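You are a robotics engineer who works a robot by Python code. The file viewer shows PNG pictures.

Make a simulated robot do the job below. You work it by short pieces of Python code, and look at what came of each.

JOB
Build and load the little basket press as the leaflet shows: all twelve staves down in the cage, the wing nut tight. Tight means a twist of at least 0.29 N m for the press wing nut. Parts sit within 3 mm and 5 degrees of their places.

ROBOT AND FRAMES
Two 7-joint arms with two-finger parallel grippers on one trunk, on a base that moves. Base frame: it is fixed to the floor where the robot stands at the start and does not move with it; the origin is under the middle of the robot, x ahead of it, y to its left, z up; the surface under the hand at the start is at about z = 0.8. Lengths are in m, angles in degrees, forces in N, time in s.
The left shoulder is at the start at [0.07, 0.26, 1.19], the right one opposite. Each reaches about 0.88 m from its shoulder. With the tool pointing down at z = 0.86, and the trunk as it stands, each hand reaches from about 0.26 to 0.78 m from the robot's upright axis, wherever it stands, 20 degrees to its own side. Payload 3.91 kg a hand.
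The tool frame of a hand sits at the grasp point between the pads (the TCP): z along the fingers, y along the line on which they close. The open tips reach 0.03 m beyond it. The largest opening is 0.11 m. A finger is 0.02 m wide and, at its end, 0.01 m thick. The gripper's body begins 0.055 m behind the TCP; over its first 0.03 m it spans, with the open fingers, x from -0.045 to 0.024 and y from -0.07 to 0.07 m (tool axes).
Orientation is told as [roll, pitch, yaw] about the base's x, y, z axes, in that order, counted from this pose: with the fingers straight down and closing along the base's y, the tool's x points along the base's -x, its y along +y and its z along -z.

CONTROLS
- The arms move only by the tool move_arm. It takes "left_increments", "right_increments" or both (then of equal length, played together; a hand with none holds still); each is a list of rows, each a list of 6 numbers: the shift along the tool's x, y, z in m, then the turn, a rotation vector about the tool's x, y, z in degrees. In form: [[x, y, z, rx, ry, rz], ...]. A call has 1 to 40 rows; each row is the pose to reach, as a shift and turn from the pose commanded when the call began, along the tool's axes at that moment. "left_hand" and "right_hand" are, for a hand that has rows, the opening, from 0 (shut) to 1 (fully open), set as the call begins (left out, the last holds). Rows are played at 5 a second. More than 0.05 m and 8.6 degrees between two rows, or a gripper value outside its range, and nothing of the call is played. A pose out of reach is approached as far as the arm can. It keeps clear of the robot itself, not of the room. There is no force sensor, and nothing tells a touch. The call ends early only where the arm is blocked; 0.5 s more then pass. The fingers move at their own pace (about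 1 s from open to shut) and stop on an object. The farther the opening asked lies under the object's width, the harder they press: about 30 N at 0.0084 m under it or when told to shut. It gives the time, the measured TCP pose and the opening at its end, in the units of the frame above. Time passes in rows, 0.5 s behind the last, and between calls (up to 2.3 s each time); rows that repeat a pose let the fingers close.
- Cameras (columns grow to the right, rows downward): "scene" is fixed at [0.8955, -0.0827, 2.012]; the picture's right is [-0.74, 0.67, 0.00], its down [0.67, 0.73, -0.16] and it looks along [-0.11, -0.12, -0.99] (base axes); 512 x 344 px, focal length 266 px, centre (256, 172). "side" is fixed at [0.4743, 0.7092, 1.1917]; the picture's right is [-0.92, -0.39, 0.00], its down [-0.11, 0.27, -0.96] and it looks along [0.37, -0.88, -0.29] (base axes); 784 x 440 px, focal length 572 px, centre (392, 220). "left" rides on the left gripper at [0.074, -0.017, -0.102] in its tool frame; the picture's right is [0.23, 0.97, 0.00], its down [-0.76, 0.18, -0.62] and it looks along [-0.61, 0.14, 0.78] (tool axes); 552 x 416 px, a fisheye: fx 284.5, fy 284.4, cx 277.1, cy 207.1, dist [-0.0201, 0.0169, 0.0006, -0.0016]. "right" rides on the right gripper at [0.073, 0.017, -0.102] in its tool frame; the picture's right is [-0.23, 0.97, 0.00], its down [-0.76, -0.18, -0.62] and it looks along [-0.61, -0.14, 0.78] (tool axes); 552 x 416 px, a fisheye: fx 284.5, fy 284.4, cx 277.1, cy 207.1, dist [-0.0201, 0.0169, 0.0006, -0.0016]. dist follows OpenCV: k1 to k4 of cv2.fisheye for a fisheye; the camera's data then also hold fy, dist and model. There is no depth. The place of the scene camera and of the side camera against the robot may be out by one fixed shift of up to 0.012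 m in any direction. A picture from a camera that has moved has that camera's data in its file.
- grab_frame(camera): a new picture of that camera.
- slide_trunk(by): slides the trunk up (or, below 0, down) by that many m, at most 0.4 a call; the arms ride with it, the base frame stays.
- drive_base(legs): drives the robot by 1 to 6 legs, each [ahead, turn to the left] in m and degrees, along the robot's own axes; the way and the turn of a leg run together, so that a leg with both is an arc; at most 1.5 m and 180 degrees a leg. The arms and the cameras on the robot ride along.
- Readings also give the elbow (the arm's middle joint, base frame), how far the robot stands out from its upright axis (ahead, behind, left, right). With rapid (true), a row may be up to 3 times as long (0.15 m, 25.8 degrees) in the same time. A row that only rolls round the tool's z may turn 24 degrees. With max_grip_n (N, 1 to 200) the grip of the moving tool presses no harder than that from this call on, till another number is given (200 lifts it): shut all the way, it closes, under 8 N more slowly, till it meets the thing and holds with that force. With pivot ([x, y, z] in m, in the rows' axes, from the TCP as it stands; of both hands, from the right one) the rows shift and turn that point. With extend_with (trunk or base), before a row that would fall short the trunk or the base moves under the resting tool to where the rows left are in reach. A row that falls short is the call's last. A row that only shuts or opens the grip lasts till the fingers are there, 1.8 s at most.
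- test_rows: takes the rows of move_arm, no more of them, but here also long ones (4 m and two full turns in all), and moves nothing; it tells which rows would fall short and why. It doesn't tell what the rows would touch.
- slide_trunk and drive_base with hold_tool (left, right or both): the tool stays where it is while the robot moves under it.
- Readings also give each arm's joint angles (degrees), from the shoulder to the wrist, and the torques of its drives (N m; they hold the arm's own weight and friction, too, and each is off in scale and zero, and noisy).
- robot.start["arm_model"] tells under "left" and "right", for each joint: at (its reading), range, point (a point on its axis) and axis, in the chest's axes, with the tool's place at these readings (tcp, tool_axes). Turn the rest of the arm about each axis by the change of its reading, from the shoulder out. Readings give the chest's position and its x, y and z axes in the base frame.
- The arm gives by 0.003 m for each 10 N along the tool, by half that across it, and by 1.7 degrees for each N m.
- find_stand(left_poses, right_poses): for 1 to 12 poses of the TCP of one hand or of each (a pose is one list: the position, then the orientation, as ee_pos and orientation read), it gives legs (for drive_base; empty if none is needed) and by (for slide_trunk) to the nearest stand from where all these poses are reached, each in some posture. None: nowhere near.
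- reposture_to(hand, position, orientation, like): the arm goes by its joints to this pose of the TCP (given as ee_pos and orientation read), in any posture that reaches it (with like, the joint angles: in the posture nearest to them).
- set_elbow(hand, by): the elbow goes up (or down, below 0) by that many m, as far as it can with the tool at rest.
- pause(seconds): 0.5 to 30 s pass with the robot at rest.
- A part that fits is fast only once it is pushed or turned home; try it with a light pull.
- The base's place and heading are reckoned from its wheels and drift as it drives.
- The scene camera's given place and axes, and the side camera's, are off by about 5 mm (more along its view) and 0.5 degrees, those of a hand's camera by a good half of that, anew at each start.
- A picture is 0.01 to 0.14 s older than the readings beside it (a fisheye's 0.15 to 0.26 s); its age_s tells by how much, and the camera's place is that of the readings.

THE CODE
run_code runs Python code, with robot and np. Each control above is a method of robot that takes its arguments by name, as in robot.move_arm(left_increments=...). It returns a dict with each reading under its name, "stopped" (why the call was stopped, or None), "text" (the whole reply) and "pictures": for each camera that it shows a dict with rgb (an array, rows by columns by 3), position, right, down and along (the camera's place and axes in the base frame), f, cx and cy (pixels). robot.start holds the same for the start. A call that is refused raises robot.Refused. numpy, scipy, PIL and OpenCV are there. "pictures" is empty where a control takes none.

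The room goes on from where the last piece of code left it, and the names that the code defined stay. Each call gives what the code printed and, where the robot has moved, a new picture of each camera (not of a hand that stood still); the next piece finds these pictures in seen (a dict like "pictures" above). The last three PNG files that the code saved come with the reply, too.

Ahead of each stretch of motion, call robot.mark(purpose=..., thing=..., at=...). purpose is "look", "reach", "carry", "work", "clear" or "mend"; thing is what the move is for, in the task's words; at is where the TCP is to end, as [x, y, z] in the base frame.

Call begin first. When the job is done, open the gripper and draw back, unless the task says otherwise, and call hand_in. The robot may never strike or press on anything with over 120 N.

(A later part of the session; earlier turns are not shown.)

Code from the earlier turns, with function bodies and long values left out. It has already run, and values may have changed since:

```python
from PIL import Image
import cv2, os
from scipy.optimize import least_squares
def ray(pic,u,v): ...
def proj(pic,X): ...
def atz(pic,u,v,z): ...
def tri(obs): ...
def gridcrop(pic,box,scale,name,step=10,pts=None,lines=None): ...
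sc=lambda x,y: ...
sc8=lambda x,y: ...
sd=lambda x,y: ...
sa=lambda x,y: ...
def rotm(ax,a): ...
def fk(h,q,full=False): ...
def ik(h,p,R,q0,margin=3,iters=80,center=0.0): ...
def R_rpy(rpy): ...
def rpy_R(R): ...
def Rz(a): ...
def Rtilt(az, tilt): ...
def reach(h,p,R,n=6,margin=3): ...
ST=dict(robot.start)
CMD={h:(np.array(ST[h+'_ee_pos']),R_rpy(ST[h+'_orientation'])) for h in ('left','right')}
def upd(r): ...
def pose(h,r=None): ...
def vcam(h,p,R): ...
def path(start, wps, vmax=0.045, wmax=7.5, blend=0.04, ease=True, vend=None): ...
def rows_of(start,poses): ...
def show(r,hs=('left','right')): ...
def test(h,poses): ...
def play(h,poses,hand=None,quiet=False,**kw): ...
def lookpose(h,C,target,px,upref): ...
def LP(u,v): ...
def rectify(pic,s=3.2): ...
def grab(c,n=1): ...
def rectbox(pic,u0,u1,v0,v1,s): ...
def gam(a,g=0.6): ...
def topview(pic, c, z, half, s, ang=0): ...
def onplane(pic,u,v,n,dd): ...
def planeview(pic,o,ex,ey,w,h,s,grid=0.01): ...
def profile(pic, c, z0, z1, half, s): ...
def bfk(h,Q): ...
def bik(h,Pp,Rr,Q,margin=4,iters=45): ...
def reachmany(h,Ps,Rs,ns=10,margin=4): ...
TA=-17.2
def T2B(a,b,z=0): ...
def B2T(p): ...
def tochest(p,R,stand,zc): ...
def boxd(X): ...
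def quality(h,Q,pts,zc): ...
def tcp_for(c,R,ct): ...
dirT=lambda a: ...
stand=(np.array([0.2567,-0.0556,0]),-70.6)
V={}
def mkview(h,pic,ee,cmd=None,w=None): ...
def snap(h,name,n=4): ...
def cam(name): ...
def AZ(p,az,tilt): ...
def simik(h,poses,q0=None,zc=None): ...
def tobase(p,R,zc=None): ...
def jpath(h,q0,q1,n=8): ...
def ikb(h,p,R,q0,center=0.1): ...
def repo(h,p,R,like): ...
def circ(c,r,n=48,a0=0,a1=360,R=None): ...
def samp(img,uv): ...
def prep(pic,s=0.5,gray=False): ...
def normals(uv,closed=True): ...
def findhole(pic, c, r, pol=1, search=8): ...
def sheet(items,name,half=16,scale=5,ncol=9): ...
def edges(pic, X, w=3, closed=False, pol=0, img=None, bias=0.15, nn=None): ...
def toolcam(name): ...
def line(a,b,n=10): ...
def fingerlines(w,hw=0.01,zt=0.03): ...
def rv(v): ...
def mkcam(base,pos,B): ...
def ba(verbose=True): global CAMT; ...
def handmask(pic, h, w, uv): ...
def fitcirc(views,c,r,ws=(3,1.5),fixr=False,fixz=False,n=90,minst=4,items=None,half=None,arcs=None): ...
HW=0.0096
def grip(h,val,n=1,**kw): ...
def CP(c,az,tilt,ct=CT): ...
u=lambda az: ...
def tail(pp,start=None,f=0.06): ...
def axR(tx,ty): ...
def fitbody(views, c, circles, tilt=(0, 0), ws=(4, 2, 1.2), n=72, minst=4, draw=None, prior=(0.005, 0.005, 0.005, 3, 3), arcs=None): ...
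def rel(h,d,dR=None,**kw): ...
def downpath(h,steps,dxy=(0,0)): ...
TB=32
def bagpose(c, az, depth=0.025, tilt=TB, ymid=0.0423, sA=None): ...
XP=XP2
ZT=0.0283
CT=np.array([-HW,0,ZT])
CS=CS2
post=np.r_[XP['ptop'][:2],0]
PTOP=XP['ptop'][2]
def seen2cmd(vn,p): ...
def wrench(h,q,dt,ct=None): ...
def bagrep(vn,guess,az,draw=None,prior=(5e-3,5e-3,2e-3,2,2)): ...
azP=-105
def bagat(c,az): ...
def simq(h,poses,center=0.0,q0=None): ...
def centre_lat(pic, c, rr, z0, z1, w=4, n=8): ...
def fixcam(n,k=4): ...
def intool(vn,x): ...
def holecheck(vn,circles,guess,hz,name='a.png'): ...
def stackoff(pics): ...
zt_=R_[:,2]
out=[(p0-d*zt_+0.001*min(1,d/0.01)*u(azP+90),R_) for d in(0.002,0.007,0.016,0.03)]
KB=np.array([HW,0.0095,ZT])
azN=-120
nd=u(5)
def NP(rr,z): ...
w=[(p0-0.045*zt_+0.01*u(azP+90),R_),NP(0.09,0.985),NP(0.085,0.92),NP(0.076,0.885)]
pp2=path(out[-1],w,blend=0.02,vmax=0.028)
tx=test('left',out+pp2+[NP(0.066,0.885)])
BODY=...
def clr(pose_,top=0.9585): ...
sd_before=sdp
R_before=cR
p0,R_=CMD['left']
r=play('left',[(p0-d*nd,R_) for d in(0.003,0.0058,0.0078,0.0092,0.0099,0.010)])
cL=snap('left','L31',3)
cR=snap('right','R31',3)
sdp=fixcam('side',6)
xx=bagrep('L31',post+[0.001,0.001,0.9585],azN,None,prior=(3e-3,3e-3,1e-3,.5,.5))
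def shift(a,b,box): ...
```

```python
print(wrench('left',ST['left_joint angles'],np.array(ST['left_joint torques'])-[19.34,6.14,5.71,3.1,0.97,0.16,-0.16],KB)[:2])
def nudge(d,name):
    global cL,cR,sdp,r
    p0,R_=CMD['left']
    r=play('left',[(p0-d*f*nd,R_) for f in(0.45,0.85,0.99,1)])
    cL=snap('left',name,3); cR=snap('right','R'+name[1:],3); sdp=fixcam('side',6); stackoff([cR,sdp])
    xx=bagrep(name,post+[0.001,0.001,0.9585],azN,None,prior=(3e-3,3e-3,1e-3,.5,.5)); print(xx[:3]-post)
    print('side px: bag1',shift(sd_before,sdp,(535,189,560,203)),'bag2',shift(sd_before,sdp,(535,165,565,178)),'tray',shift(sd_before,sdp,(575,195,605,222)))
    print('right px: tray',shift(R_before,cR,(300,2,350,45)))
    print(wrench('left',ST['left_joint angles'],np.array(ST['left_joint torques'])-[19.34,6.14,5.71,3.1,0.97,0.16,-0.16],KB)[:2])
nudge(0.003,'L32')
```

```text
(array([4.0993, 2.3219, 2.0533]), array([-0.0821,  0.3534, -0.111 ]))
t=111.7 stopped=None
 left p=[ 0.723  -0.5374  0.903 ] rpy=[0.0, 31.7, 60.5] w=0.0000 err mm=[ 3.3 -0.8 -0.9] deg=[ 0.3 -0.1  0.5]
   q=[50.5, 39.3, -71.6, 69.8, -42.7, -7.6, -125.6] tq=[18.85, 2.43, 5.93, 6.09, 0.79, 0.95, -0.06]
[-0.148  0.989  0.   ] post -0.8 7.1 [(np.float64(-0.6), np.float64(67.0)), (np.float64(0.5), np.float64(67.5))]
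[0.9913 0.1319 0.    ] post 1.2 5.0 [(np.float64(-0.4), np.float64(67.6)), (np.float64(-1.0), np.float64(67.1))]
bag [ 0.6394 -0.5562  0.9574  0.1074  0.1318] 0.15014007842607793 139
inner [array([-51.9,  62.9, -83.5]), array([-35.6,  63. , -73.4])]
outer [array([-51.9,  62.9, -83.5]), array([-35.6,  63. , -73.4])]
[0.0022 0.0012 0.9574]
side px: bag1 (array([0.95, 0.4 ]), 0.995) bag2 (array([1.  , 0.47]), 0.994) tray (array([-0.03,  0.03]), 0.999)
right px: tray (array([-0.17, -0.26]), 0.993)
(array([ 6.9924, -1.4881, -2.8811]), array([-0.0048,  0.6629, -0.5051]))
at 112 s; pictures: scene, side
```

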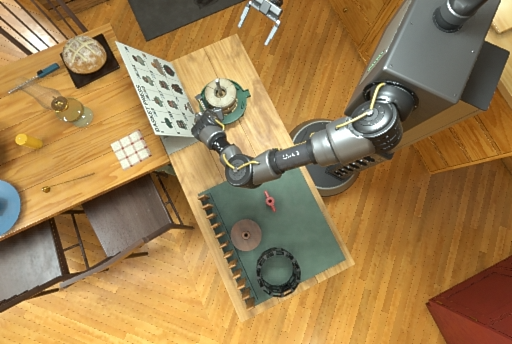

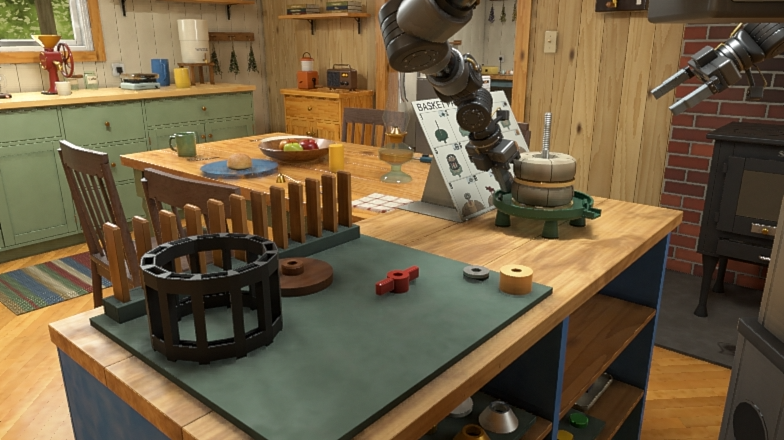

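```python
plate=XP['plate'].copy(); plate[2]=0.8278
azL=TA+5
def hubpose(c,az,tilt=32,back=0.0015,h=0.002): return CP(np.array(c)-back*u(az)+[0,0,h],az,tilt)
gP=hubpose(plate,azL)
p0,R_=CMD['left']
w=[(p0+0.015*nd+[0,0,0.005],R_),(p0+0.02*nd-0.08*R_[:,2],R_),AZ((0.83,-0.30,0.99),-75,32),AZ((0.92,-0.12,0.96),-30,32),(gP[0]+[0,0,0.045],gP[1])]
pp=path(CMD['left'],w,blend=0.02,vmax=0.04,wmax=8.2)
tx=test('left',pp+[gP]); print(len(pp),tx); print(simq('left',pp+[gP])[2::3].round()); print([clr(a) for a in pp[:5]])
if 'every' in tx:
    robot.mark(purpose='reach',thing='press plate',at=list(gP[0]))
    r=play('left',pp[:4],quiet=True)
    r=play('left',tail(pp[4:]),hand=0.5)
    cL=snap('left','L33',3); cR=snap('right','R33',3); sdp=fixcam('side',6); stackoff([cR,sdp])
    print(fitcirc(['L33'],plate+[0,0,0.0162],0.008,fixz=True)); print(fitcirc(['L33'],plate,0.0674,fixz=True))
    print('bag2',fitbody(['R33'],post+[0,0,0.9575],[(0.0276,0)],ws=(2,1.2),prior=(2e-3,2e-3,3e-3,1,1)))
```

```text
18 every row is in reach
[[  52.   51.  -68.   84.  -48.   -7. -120.    0.]
 [  39.   67.  -64.  106.  -38.  -22.  -98.    0.]
 [  27.   81.  -66.  118.  -23.  -35.  -81.    0.]
 [  16.   89.  -72.  119.   -6.  -42.  -68.    0.]
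 [  10.   91.  -78.  113.    2.  -45.  -49.    0.]
 [   7.   88.  -81.  104.    3.  -43.  -37.    0.]]
[(np.float64(0.071), np.float64(0.017)), (np.float64(0.092), np.float64(0.051)), (np.float64(0.116), np.float64(0.089)), (np.float64(0.144), np.float64(0.113)), (np.float64(0.171), np.float64(0.136))]
t=116.3 stopped=None
 left p=[ 0.9587 -0.0405  0.9065] rpy=[0.1, 32.1, 167.9] w=0.0547 err mm=[0.2 2.4 1.6] deg=[-0.1 -0.1  0. ]
   q=[5.9, 88.4, -80.0, 104.5, 2.9, -42.9, -37.1] tq=[2.65, 19.57, 2.09, 1.69, 0.5, -0.66, -0.14]
[-0.1468  0.9892  0.    ] post -0.4 7.2 [(np.float64(-1.2), np.float64(67.8)), (np.float64(1.7), np.float64(68.7))]
[0.9913 0.1319 0.    ] post 1.4 5.1 [(np.float64(0.3), np.float64(68.5)), (np.float64(-1.1), np.float64(67.3))]
(array([ 0.9671, -0.0459,  0.844 ,  0.0084]), np.float64(0.05631295266918653), 92)
(array([ 0.9672, -0.046 ,  0.8278,  0.0671]), np.float64(0.08724819583690745), 51)
bag2 (array([ 0.6374, -0.5568,  0.9586, -0.5485,  0.2022]), np.float64(0.16664415018589424), 72)
at 116 s; pictures: scene, left, side
```

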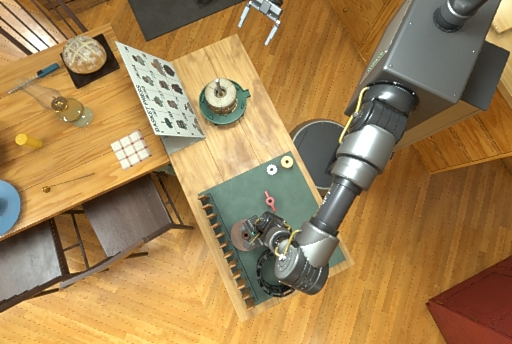

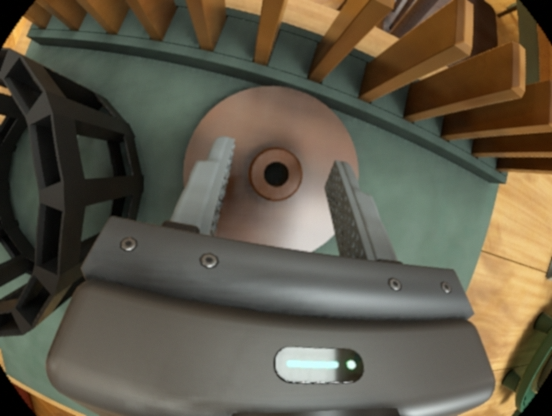

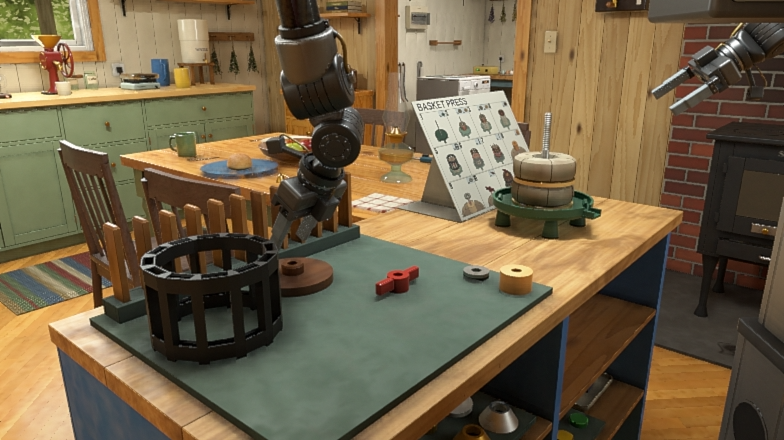

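```python
def godown(tgt,fr=(0.12,0.36,0.6,0.78,0.9,0.97,0.997,1),**kw):
    p0,R_=CMD['left']; d=tgt-p0
    return play('left',[(p0+np.r_[d[:2]*min(1,2*f),d[2]*f],R_) for f in fr],**kw)
gP=hubpose([0.9671,-0.046,0.8278],azL); r=godown(seen2cmd('L33',gP[0]))
e=pose('left')[0]-CMD['left'][0]
PLATE=[(0.0672,0),(0.0083,0.0162)]
if np.abs(e).max()<0.003:
    r=grip('left',0.0,max_grip_n=200)
    cL=snap('left','L34',3); v=V['L34']
    xp,e,n=fitbody(['L34'],[0.9671,-0.046,0.8278],PLATE,draw=['a.png'],ws=(4,3,2,1.2),prior=(5e-3,5e-3,2e-3,.5,.5)); print(xp,e,n,v['p']+v['R']@CT)
    dP=intool('L34',xp); print(dP)
```

```text
t=118.2 stopped=None
 left p=[ 0.96   -0.0471  0.8586] rpy=[0.0, 32.1, 167.8] w=0.0547 err mm=[ 1.2 -1.2 -0.7] deg=[-0.  -0.1  0. ]
   q=[5.5, 81.2, -79.9, 96.3, 4.0, -41.6, -38.8] tq=[2.57, 20.51, 1.32, 1.52, 0.71, -0.53, -0.15]
t=119.3 stopped=None
 left p=[ 0.9604 -0.0469  0.8585] rpy=[0.0, 32.1, 167.8] w=0.0373 err mm=[ 1.6 -1.  -0.8] deg=[-0.  -0.1  0. ]
   q=[5.5, 81.2, -79.8, 96.2, 3.9, -41.6, -38.8] tq=[2.68, 19.8, 1.73, 0.98, 0.54, -0.59, -0.19]
[ 0.9669 -0.0487  0.8269 -0.2108 -0.0509] 0.25214100794364713 122 [ 0.9663 -0.0484  0.8291]
[-0.0102  0.0001  0.0305]
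at 119 s; pictures: scene, left, side, a.png
```

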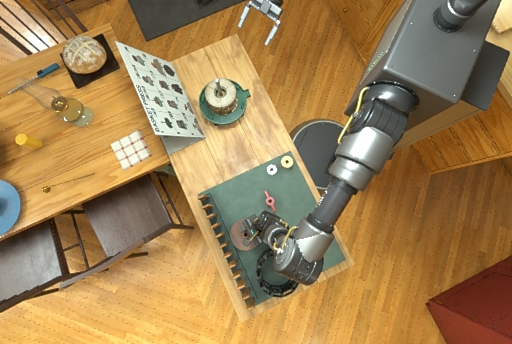

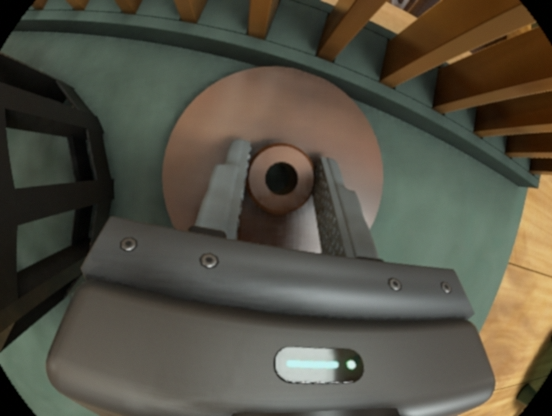

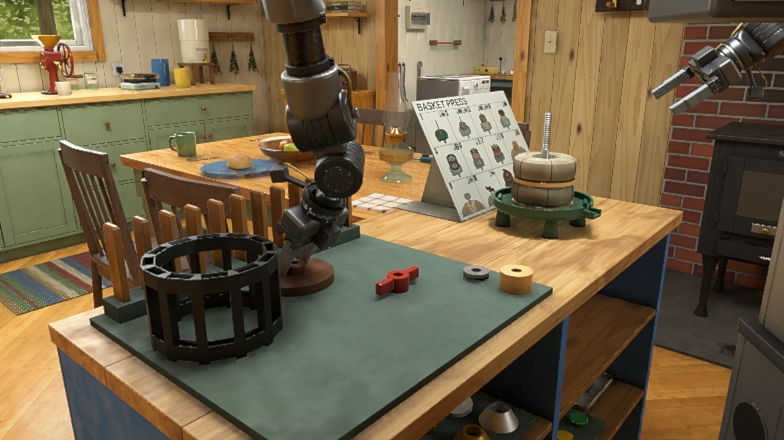

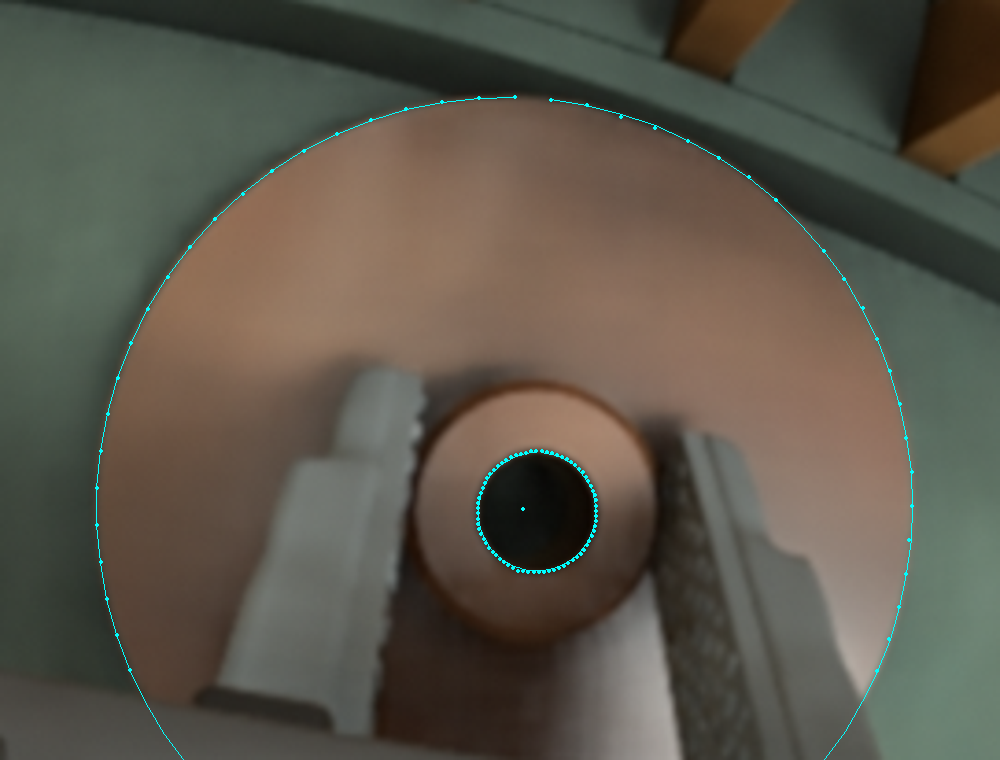

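```python
def partat(c,az,tilt,dT): R=Rtilt(az,tilt); return (np.array(c)-R@dT,R)
azP2=-95
postC=post+[0.0,-0.0008,0]
end=partat(postC+[0,0,1.078],azP2,32,dP)
w=[partat([0.955,-0.05,0.875],azL,32,dP),partat([0.86,-0.17,0.95],-40,32,dP),partat([0.74,-0.33,1.03],-75,32,dP),partat([0.665,-0.44,1.095],-92,32,dP),partat(postC+[0.002,0.01,1.084],azP2,32,dP),end]
pp=path(CMD['left'],w,blend=0.04,vmax=0.04,wmax=8.2,vend=0.2)
nxt=[(end[0]-[0,0,z],end[1]) for z in(0.05,0.105)]
tx=test('left',pp+nxt); print(len(pp),tx); print(simq('left',pp+nxt)[2::3].round())
if 'every' in tx:
    robot.mark(purpose='carry',thing='press plate',at=list(nxt[-1][0]))
    r=play('left',tail(pp))
    cL=snap('left','L35',3); cR=snap('right','R35',3); v=V['L35']
    x=holecheck('L35',PLATE,v['p']+v['R']@dP,0.0162); print(intool('L35',x))
    gridcrop(cR,(215,150,340,225),10,'b.png',10,lines=[proj(cR,circ(np.r_[post[:2],x[2]],0.0672)),proj(cR,circ(np.r_[post[:2],x[2]+0.014],0.0185))])
```

```text
20 every row is in reach
[[  7.  89. -78. 114.   4. -48. -47.   0.]
 [ 13.  90. -73. 127.  -3. -53. -62.   0.]
 [ 27.  82. -62. 135. -40. -53. -54.   0.]
 [ 48.  65. -59. 137. -75. -44. -41.   0.]
 [ 65.  50. -65. 129. -83. -34. -43.   0.]
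 [ 67.  39. -65. 110. -79. -34. -57.   0.]
 [ 61.  37. -66. 101. -68. -37. -69.   0.]]
t=123.7 stopped=None
 left p=[ 0.6379 -0.5515  1.11  ] rpy=[0.1, 31.9, 85.2] w=0.0373 err mm=[-0.  -0.8  0.8] deg=[0.1 0.1 0.1]
   q=[77.0, 38.9, -82.2, 105.7, -65.4, -29.5, -57.3] tq=[20.26, 1.29, 8.56, 1.87, 1.17, -0.61, -0.22]
part [ 0.6368 -0.5585  1.0779  0.1446  0.0916] 0.20619018604723424 116 part-post mm [-0.3514 -1.1623]
[-0.0103  0.0002  0.0307]
at 124 s; pictures: scene, left, side, a.png, b.png
```

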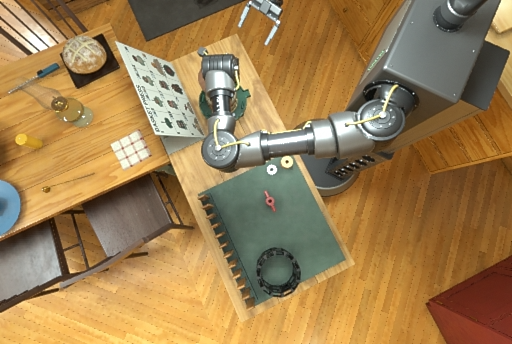

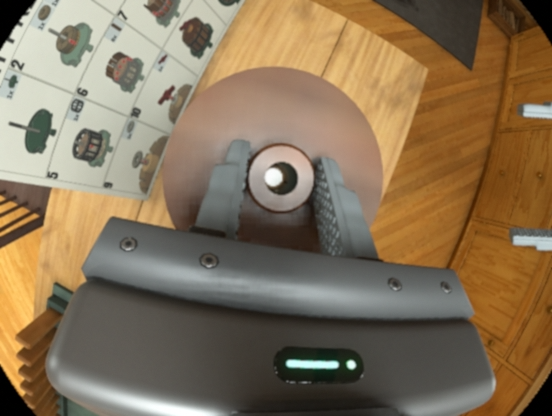

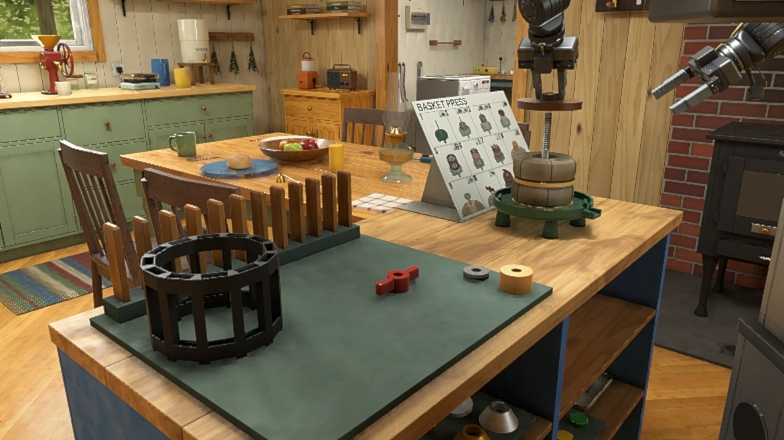

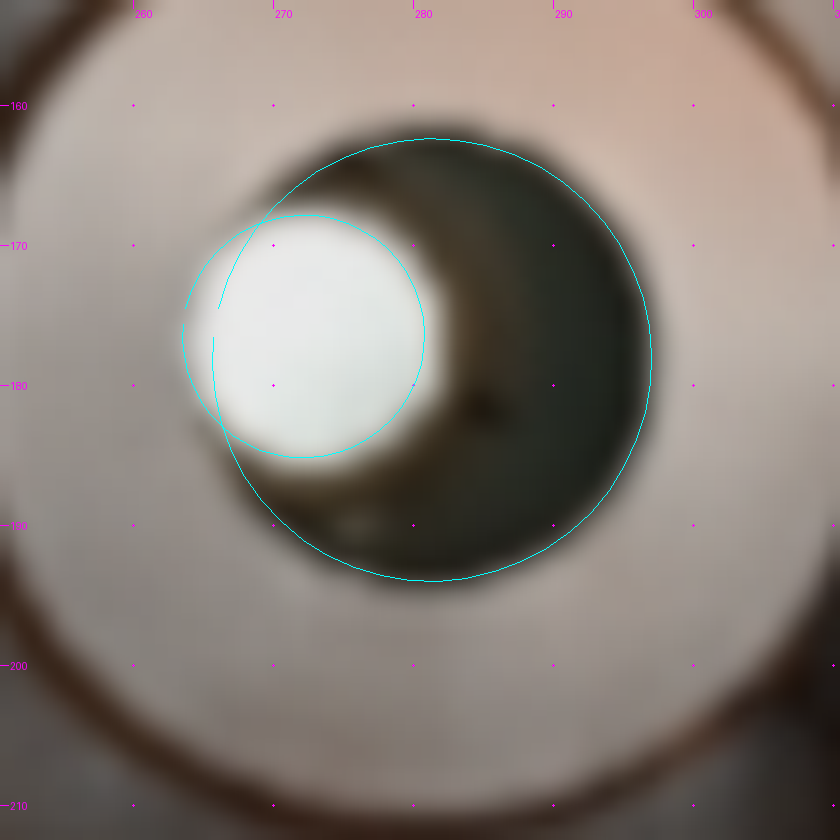

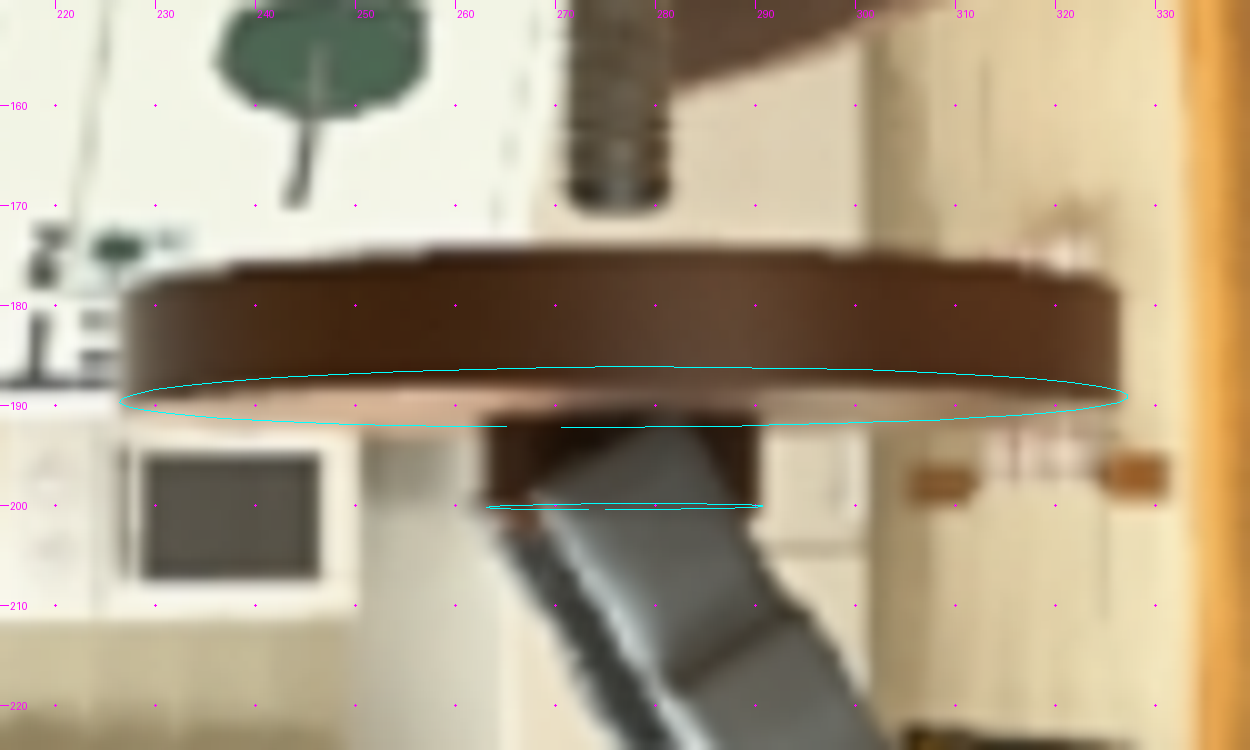

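```python
p0,R_=CMD['left']; zs=np.cumsum([.004,.005,.004,.004,.006,.010,.014,.016,.016,.012,.007,.004,.002,.0005]); print(zs[-1])
r=play('left',[(p0+[-0.0004,0,-z],R_) for z in zs])
cL=snap('left','L36',3); cR=snap('right','R36',3); v=V['L36']
x=holecheck('L36',[(0.0672,0)],v['p']+v['R']@dP,0.0162); print(intool('L36',x))
print(fitbody(['R36'],post+[0,0,0.975],[(0.0672,0)],ws=(3,2,1.2),prior=(1e-3,1e-3,3e-3,1,1)))
gridcrop(cR,(190,0,400,200),5,'b.png',20)
```

```text
0.10450000000000001
t=126.6 stopped=None
 left p=[ 0.6389 -0.5502  1.0053] rpy=[0.0, 31.9, 85.2] w=0.0373 err mm=[1.4 0.5 0.6] deg=[ 0.1 -0.   0.2]
   q=[66.4, 37.9, -86.9, 97.5, -48.3, -34.0, -71.9] tq=[19.97, 1.96, 7.01, 2.95, 1.13, -0.28, -0.13]
part [ 0.6379 -0.5572  0.9737 -0.0348  0.0589] 0.16878274989689676 50 part-post mm [0.7596 0.1206]
[-0.0104  0.0001  0.0305]
(array([ 0.6382, -0.5572,  0.9755,  0.0691,  0.1926]), np.float64(0.1331872603112627), 68)
at 127 s; pictures: scene, left, side, a.png, b.png
```

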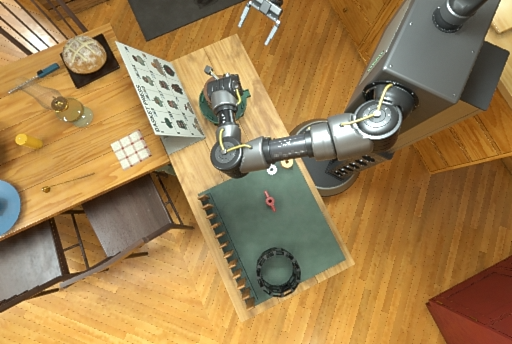

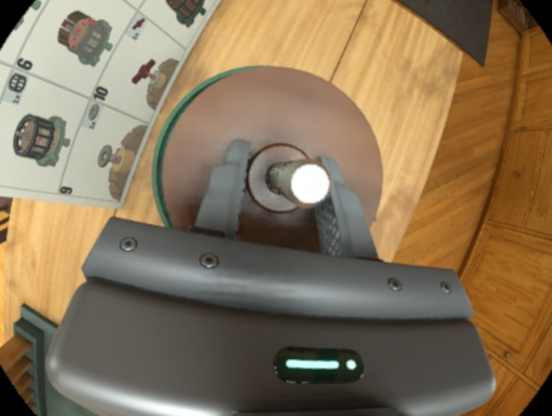

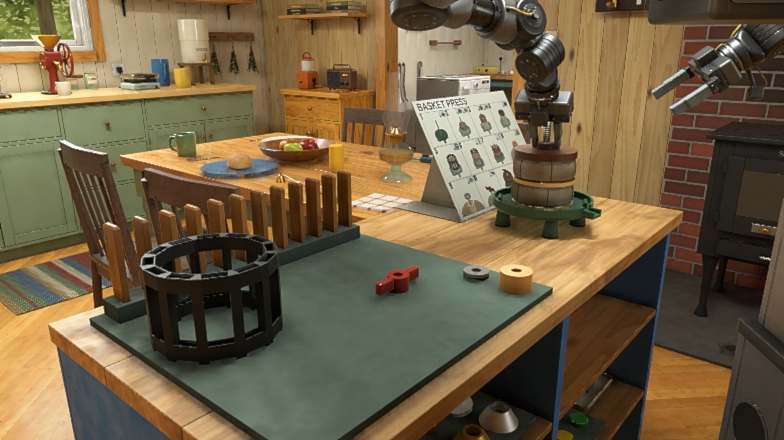

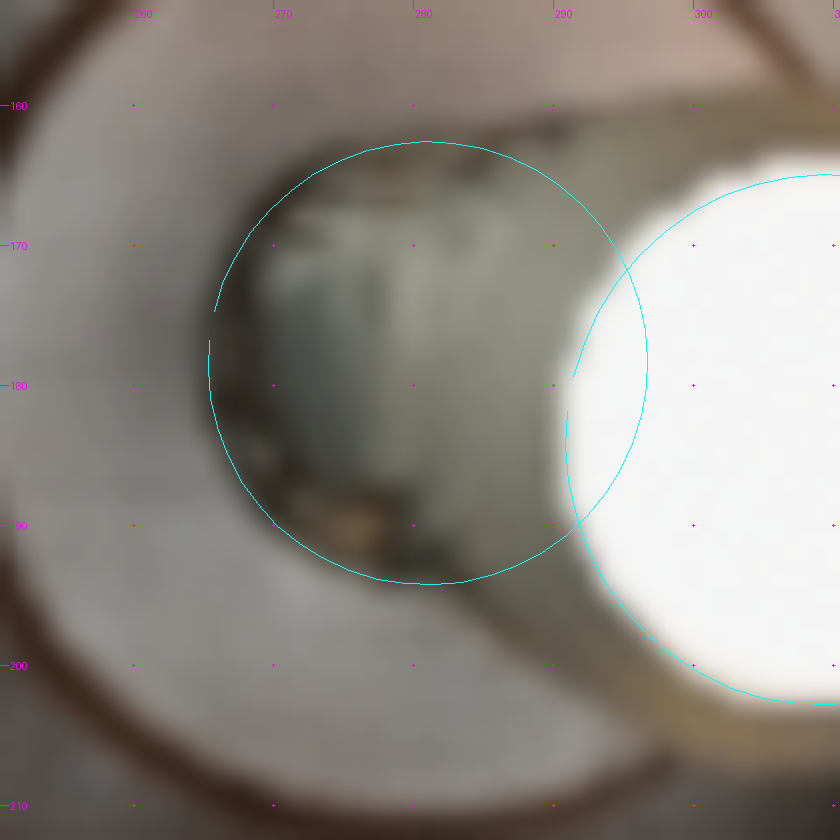

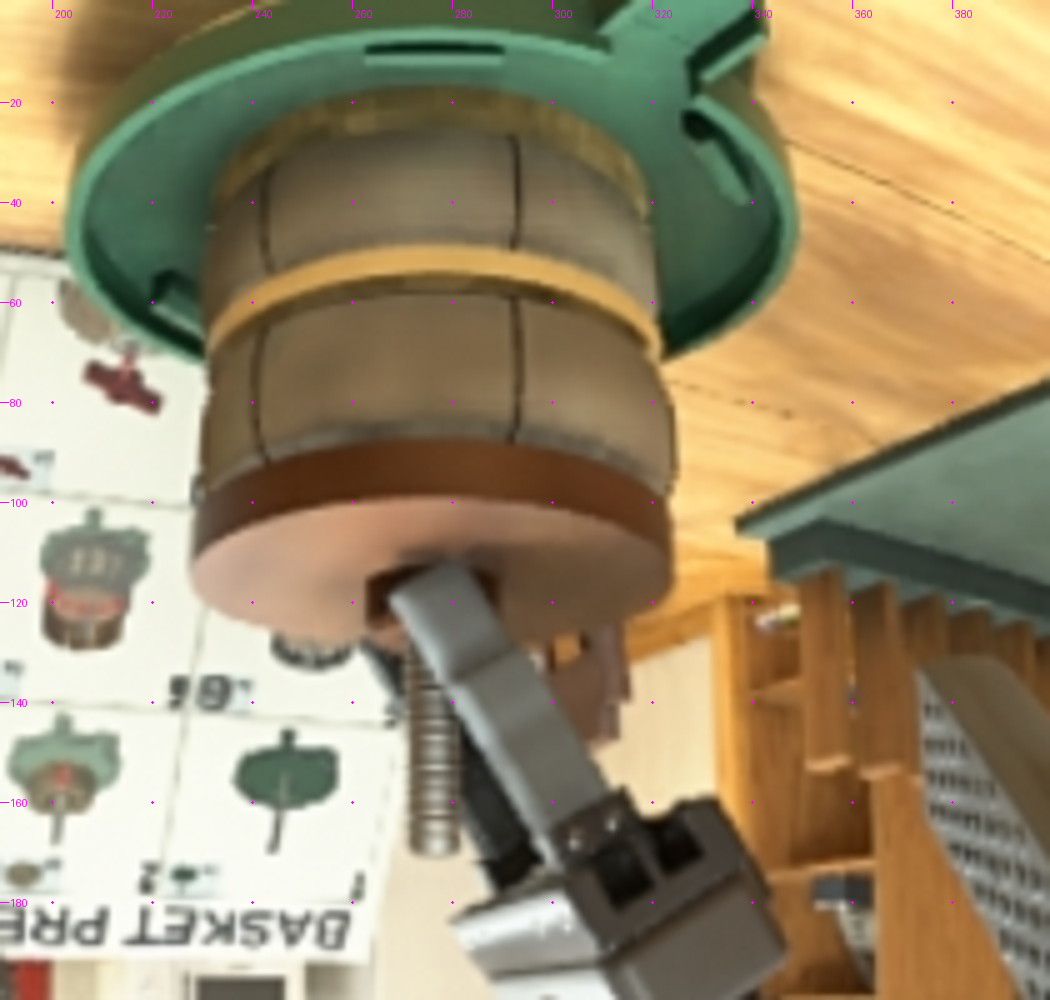

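```python
def gpic(pic,g=0.55): q=dict(pic); q['rgb']=gam(pic['rgb'],g); return q
cg=np.array([0.968,0.152,0.925])
ims=[]
for pic in (cam('L9'),cam('L33'),CS['side'],CS['qL']):
    a=topview(gpic(pic),cg,0.925,0.1,3.6,TA)
    for k in range(0,721,36):
        for j in range(0,721,36): cv2.circle(a,(k,j),1,(255,0,255),-1)
    ims.append(a)
Image.fromarray(np.vstack([np.hstack(ims[:2]),np.hstack(ims[2:])])).save('a.png')
gridcrop(gpic(cam('L33')),(0,30,170,340),4.5,'b.png',20)
```

```text
at 127 s; pictures: a.png, b.png
```

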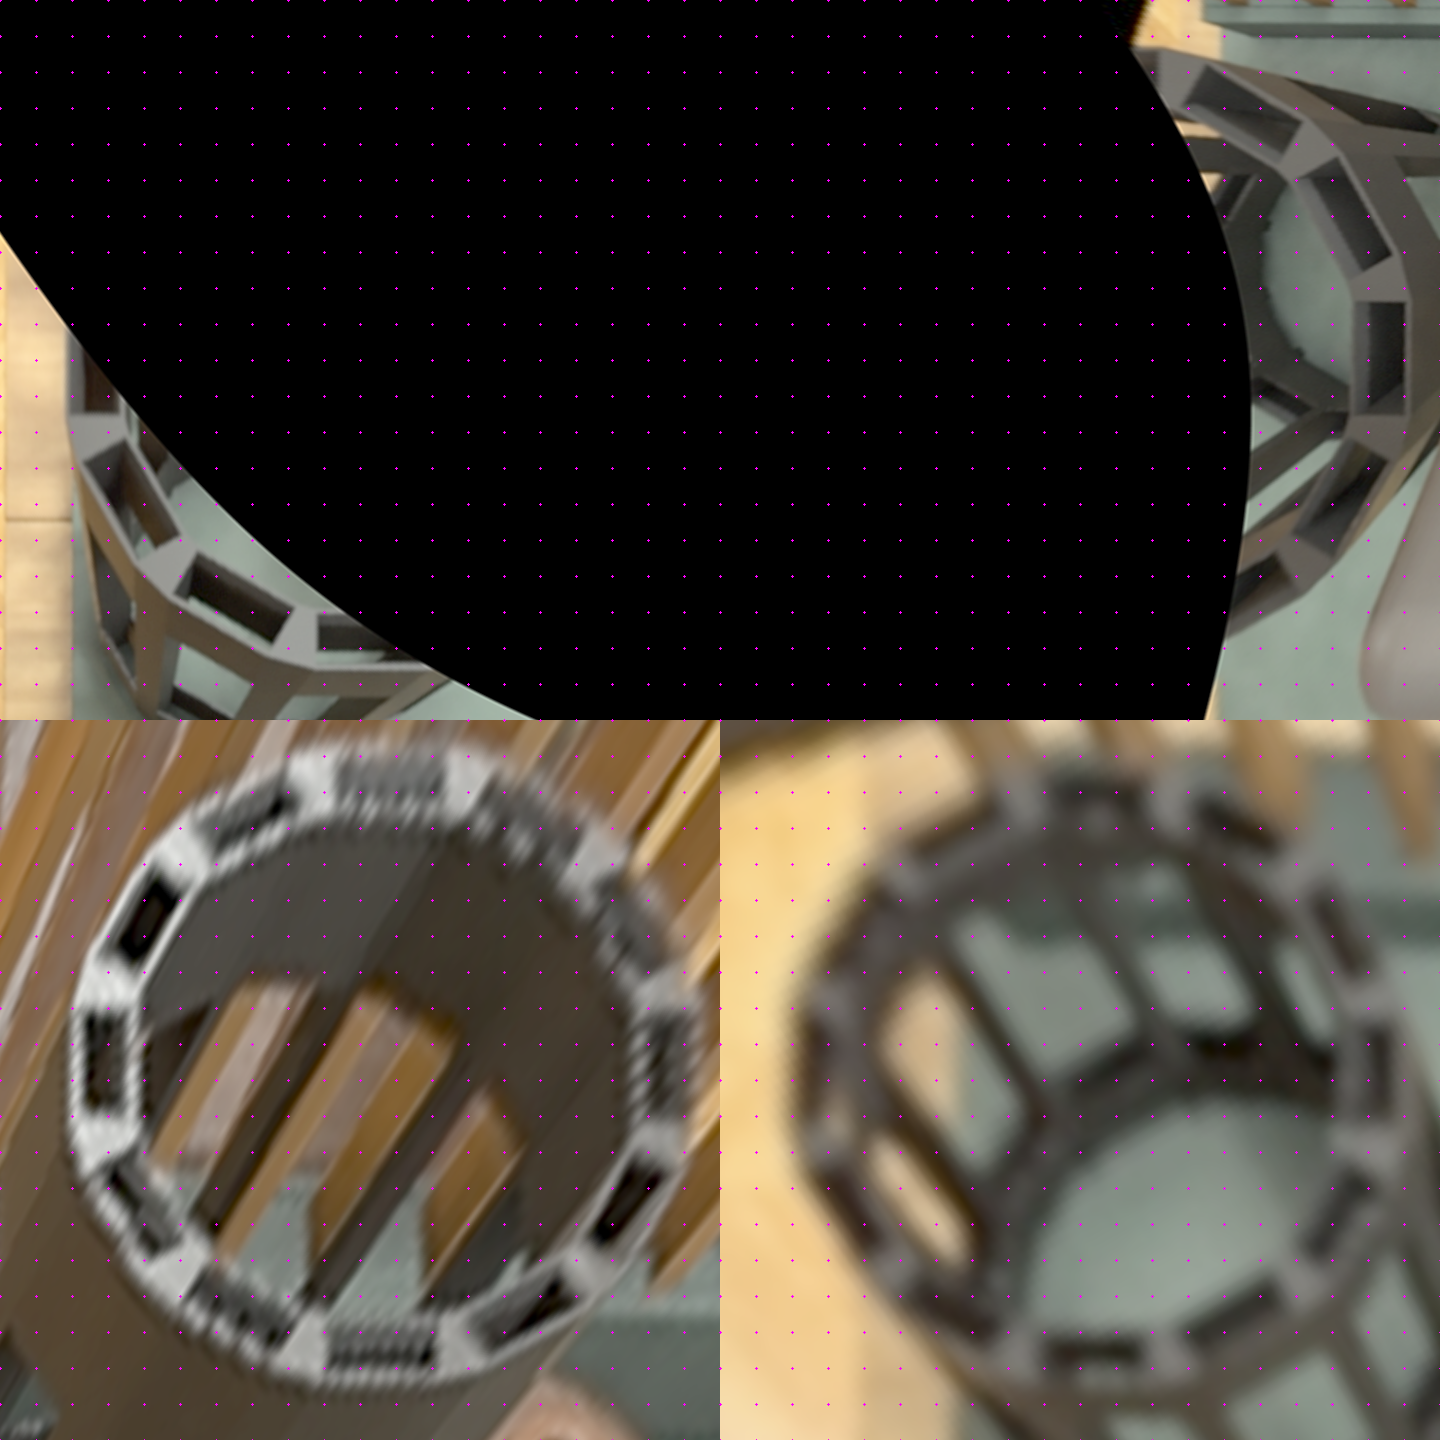

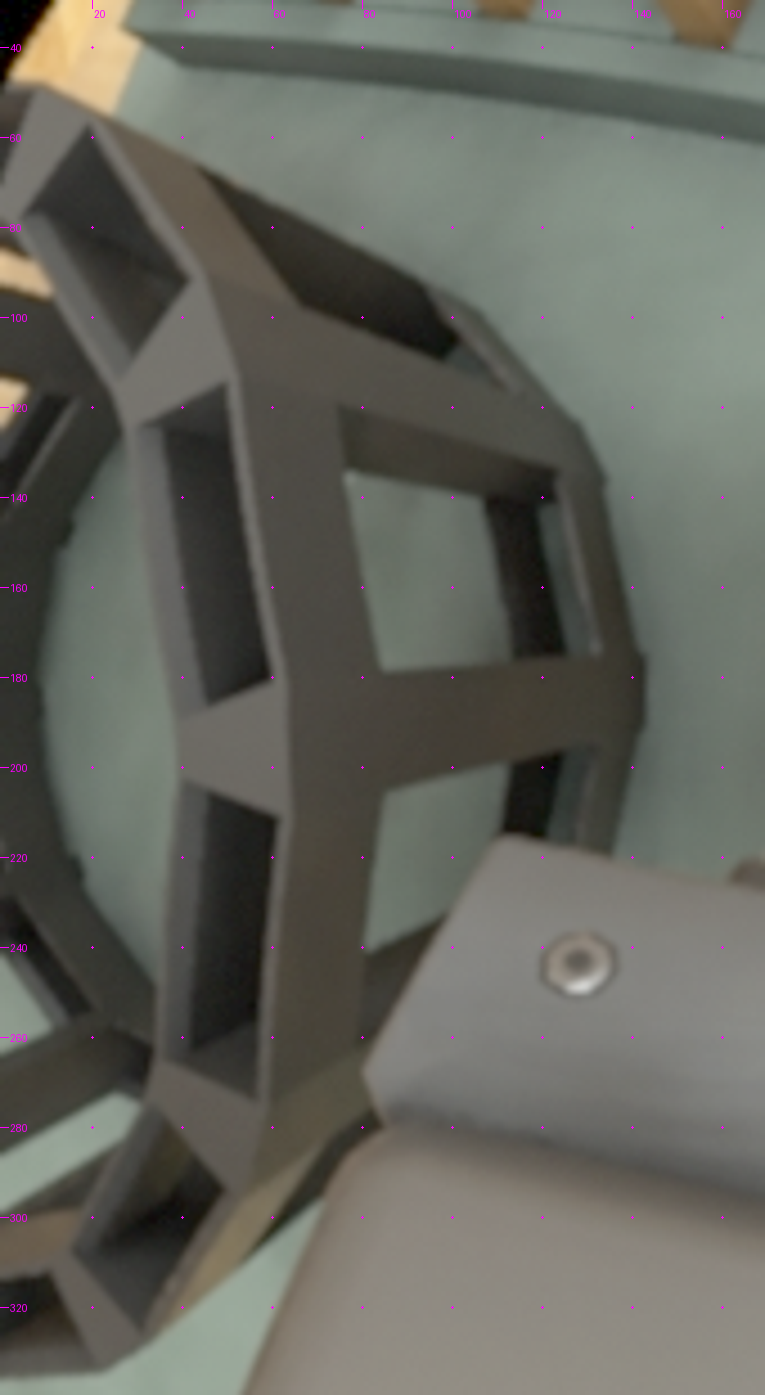

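```python
def cagesegs(y,R=None):
    # y: cx,cy,z,phi,Ro,Ri,m1,m2,hl ; returns list of (kind,k,points)
    c=np.array(y[:3]); out=[]; R=np.eye(3) if R is None else R
    for k in range(12):
        er=R@u(y[3]+30*k); et=R@u(y[3]+30*k+90); Ro,Ri,m1,m2,hl=y[4:9]
        f=lambda r0,t0,r1,t1,n: line(c+r0*er+t0*et,c+r1*er+t1*et,n)
        out+=[('out',k,f(Ro,-hl,Ro,hl,6)),('in',k,f(Ri,-hl*.9,Ri,hl*.9,6)),('e1',k,f(m1+.003,hl,m2-.003,hl,4)),('e2',k,f(m1+.003,-hl,m2-.003,-hl,4))]
    return out
def fitsegs(pics,model,y0,prior,ws=(3,2,1.2),minst=3,kinds=None,masks=None,draw=None,xs=None,fs=0.35):
    y=np.array(y0,float); y0=y.copy(); imgs=[prep(gpic(p,0.6)) for p in pics]; prior=np.array(prior,float)
    for w in ws:
        E=[]; S=model(y)
        for i,(pic,img) in enumerate(zip(pics,imgs)):
            for j,(kind,k,X) in enumerate(S):
                if kinds and not kinds(i,kind,k): continue
                uv=proj(pic,X); H,W=pic['rgb'].shape[:2]
                if (uv.min()<3) or (uv[:,0].max()>W-4) or (uv[:,1].max()>H-4): continue
                q,nn,st=edges(pic,X,w,img=img); ok=st>minst
                if masks and masks[i]: ok&=~masks[i](q)
                if ok.any(): E.append((i,j,q,nn,ok))
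        def res(x):
            yy=y0+x*prior; S=model(yy)
            return np.concatenate([((proj(pics[i],S[j][2])-q)*nn).sum(1)[ok] for i,j,q,nn,ok in E]+[0.35*x])
        o=least_squares(res,(y-y0)/prior,loss='cauchy',f_scale=fs); y=y0+o.x*prior
    if draw:
        S=model(y)
        for i,(pic,nm) in enumerate(zip(pics,draw)):
            if not nm: continue
            q=np.vstack([e[2][e[4]] for e in E if e[0]==i]); lo=np.maximum(q.min(0)-20,0).astype(int); hi=np.minimum(q.max(0)+20,pic['rgb'].shape[1::-1]).astype(int)
            gridcrop(gpic(pic,0.6),(lo[0],lo[1],hi[0],hi[1]),min(9,1200/max(hi-lo)),nm,0,pts=q,lines=[proj(pic,S[e[1]][2]) for e in E if e[0]==i])
    return y,np.median(np.abs(o.fun)),len(o.fun)
_MC={}
def hm(vn):
    v=V[vn]; key=(v['h'],round(v['w'],3))
    if key not in _MC:
        g=np.stack(np.meshgrid(np.arange(552),np.arange(416)),-1).astype(float); _MC[key]=handmask(None,v['h'],v['w'],g)
    M=_MC[key]
    return lambda q: M[np.clip(np.round(q[:,1]).astype(int),0,415),np.clip(np.round(q[:,0]).astype(int),0,551)]
c0=cg+T2B(-0.0005,-0.005,0)
y0=[c0[0],c0[1],0.924,TA-1,0.087,0.0705,0.0715,0.0855,0.0153]
pics=[CS['L9'],cam('L33'),CS['side']]
def kinds(i,kind,k):
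    if kind in('e1','e2'): return True
    c=np.array(y0[:3]); er=u(y0[3]+30*k); d=(pics[i]['position']-c-0.08*er)@er
    return (kind=='out' and d<0) or (kind=='in' and d>0) or i==0
yc,e,n=fitsegs(pics,cagesegs,y0,[.005,.005,.003,2,.002,.002,1e-5,1e-5,.001],ws=(5,3,2,1.2),kinds=kinds,masks=[hm('L9'),hm('L33'),None],draw=['a.png','b.png','c.png']); print(yc,e,n)
```

```text
[  0.9673   0.1466   0.925  -17.5937   0.0876   0.0701   0.0715   0.0855   0.0157] 0.30851875010837615 262
at 127 s; pictures: a.png, b.png, c.png
```

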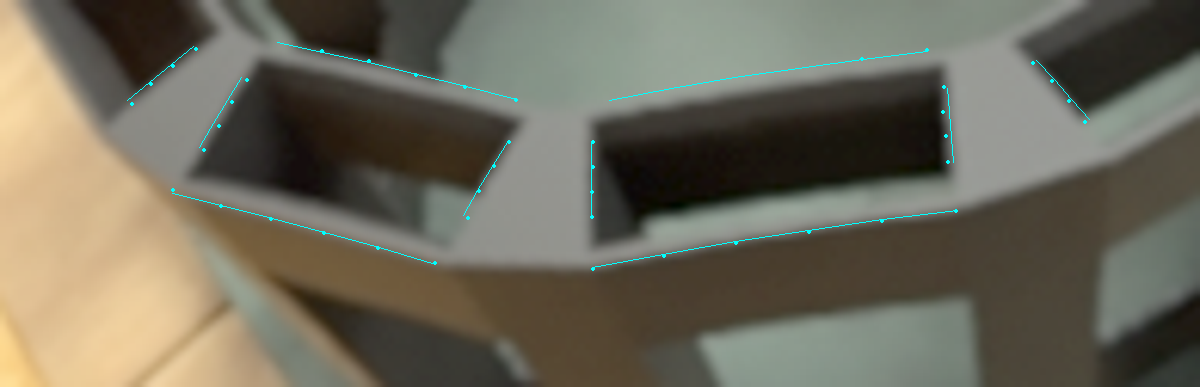

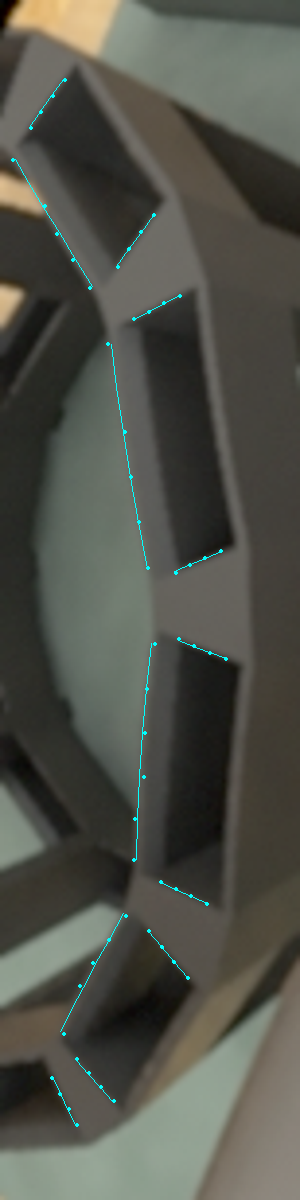

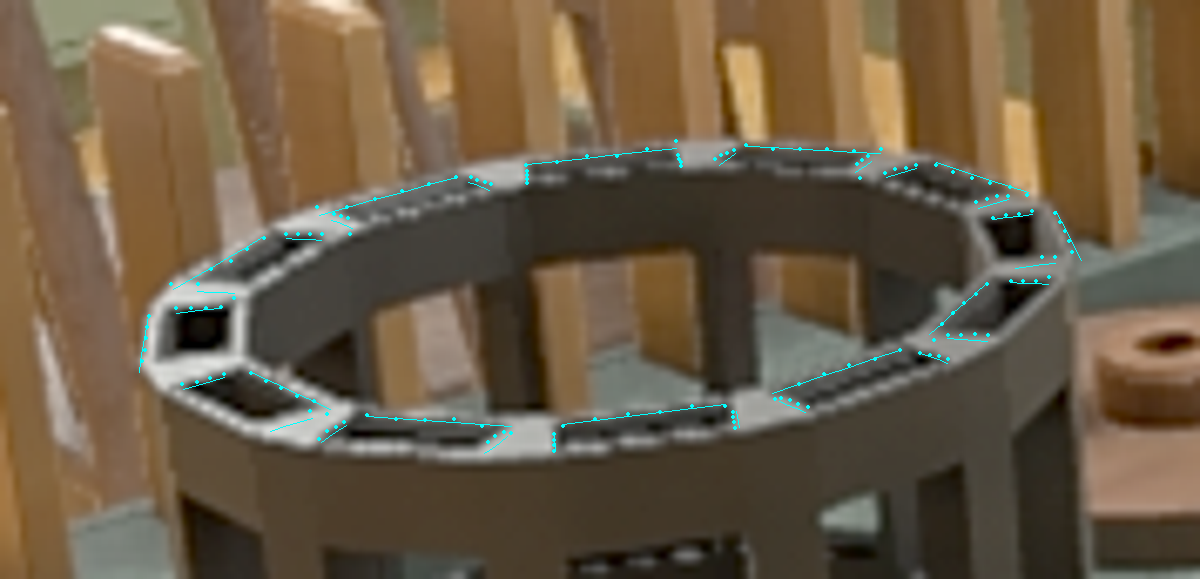

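```python
def Rside(az,sgn): 
    z=u(az); y=np.array([0,0,float(sgn)]); return np.c_[np.cross(y,z),y,z]
cage=np.array([0.9673,0.1466,0.925]); PHI=-17.6
def sidepose(c,az,sgn,rt=0.0708,dz=-0.0085):
    R=Rside(az,sgn); return (np.array(c)-rt*u(az)+[0,0,dz]-R@[0,0,ZT],R)
keys=[]
for sgn in(-1,1):
    for az in(42.4,12.4,-17.6,-47.6,-77.6): keys.append(('pick %d %.0f'%(sgn,az),)+sidepose(cage,az,sgn))
    for az in(-53.5,-83.5,-113.5,-143.5):
        for z in(0.964,1.10,1.18): keys.append(('place %d %.0f %.2f'%(sgn,az,z),)+sidepose(post+[0,0,z],az,sgn))
pr=[tochest(p,R,stand,1.4) for n,p,R in keys]
Q,e,pts=reachmany('left',[a for a,b in pr],[b for a,b in pr],100)
mg,cl,ez=quality('left',Q,pts,1.4)
for i,k in enumerate(keys):
    ok=(e[i]<1e-3)&(cl[i]>0.07)&(Q[i,:,2]<30)&(Q[i,:,1]<110)
    if ok.any():
        j=np.argmax(np.where(ok,mg[i],-1)); print('%-22s %3d %-45s ez%.2f cl%.2f'%(k[0],mg[i,j],np.round(Q[i,j]).astype(int),ez[i,j],cl[i,j]))
    else: print(k[0],'-')
gridcrop(gpic(CS['side']),(130,225,290,370),8,'a.png',10,lines=[proj(CS['side'],[cage+0.0873*u(PHI+30*k)+0.0155*s*u(PHI+30*k+90)-[0,0,dz] for k in range(13) for s in(-1,1)]) for dz in(0,0.017,0.093,0.110,0.114)])
```

```text
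pick -1 42 -
pick -1 12              16 [-39   5  17  86  67   1 133]                 ez1.09 cl0.10
pick -1 -18             16 [-49   6  30  74  41  34 147]                 ez1.14 cl0.10
pick -1 -48 -
pick -1 -78 -
place -1 -54 0.96       13 [  4   4 -54  81  71  -2 101]                 ez1.02 cl0.07
place -1 -54 1.10       12 [  4   4 -52 111  72 -12  72]                 ez1.02 cl0.07
place -1 -54 1.18 -
place -1 -84 0.96       49 [ -3  26 -43  95  33   4 113]                 ez1.05 cl0.16
place -1 -84 1.10       24 [ 17  43 -73 120  57 -21 110]                 ez1.12 cl0.19
place -1 -84 1.18       11 [ -7  13 -10 133  -2 -33 103]                 ez1.03 cl0.12
place -1 -114 0.96      62 [  9  41 -44  82   5  29 128]                 ez1.11 cl0.21
place -1 -114 1.10      38 [  52   60 -108  106   44    7  150]          ez1.26 cl0.26
place -1 -114 1.18      26 [  3  32   6 117 -42   0 135]                 ez1.08 cl0.19
place -1 -144 0.96      41 [ 40  37 -76  44   1  72 138]                 ez1.16 cl0.20
place -1 -144 1.10      61 [ 39  52 -58  76 -20  53 136]                 ez1.22 cl0.24
place -1 -144 1.18      56 [ 47  60 -65  87  -9  48 150]                 ez1.26 cl0.26
pick 1 42 -
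pick 1 12               21 [-38   2  22  87  62   4 -49]                 ez1.08 cl0.08
pick 1 -18              15 [-51  13  16  69  58  28 -22]                 ez1.14 cl0.13
pick 1 -48 -
pick 1 -78 -
place 1 -54 0.96        13 [  4   4 -54  81  71  -2 -79]                 ez1.02 cl0.07
place 1 -54 1.10        14 [   3    3  -50  112   70  -12 -108]          ez1.02 cl0.07
place 1 -54 1.18 -
place 1 -84 0.96        49 [ -2  27 -45  94  34   4 -66]                 ez1.05 cl0.16
place 1 -84 1.10        24 [ 19  43 -76 120  59 -21 -69]                 ez1.12 cl0.19
place 1 -84 1.18        11 [ -7  12  -8 133  -4 -33 -77]                 ez1.03 cl0.11
place 1 -114 0.96       62 [ 14  44 -57  81  17  28 -45]                 ez1.12 cl0.22
place 1 -114 1.10       38 [ 46  61 -99 106  39   8 -32]                 ez1.25 cl0.26
place 1 -114 1.18       27 [  4  26  13 117 -52  -2 -47]                 ez1.06 cl0.17
place 1 -144 0.96       41 [ 40  37 -76  43   0  72 -42]                 ez1.16 cl0.20
place 1 -144 1.10       61 [ 39  52 -56  75 -22  53 -46]                 ez1.21 cl0.24
place 1 -144 1.18       56 [ 46  59 -61  87 -12  48 -32]                 ez1.26 cl0.26
at 127 s; pictures: a.png
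```

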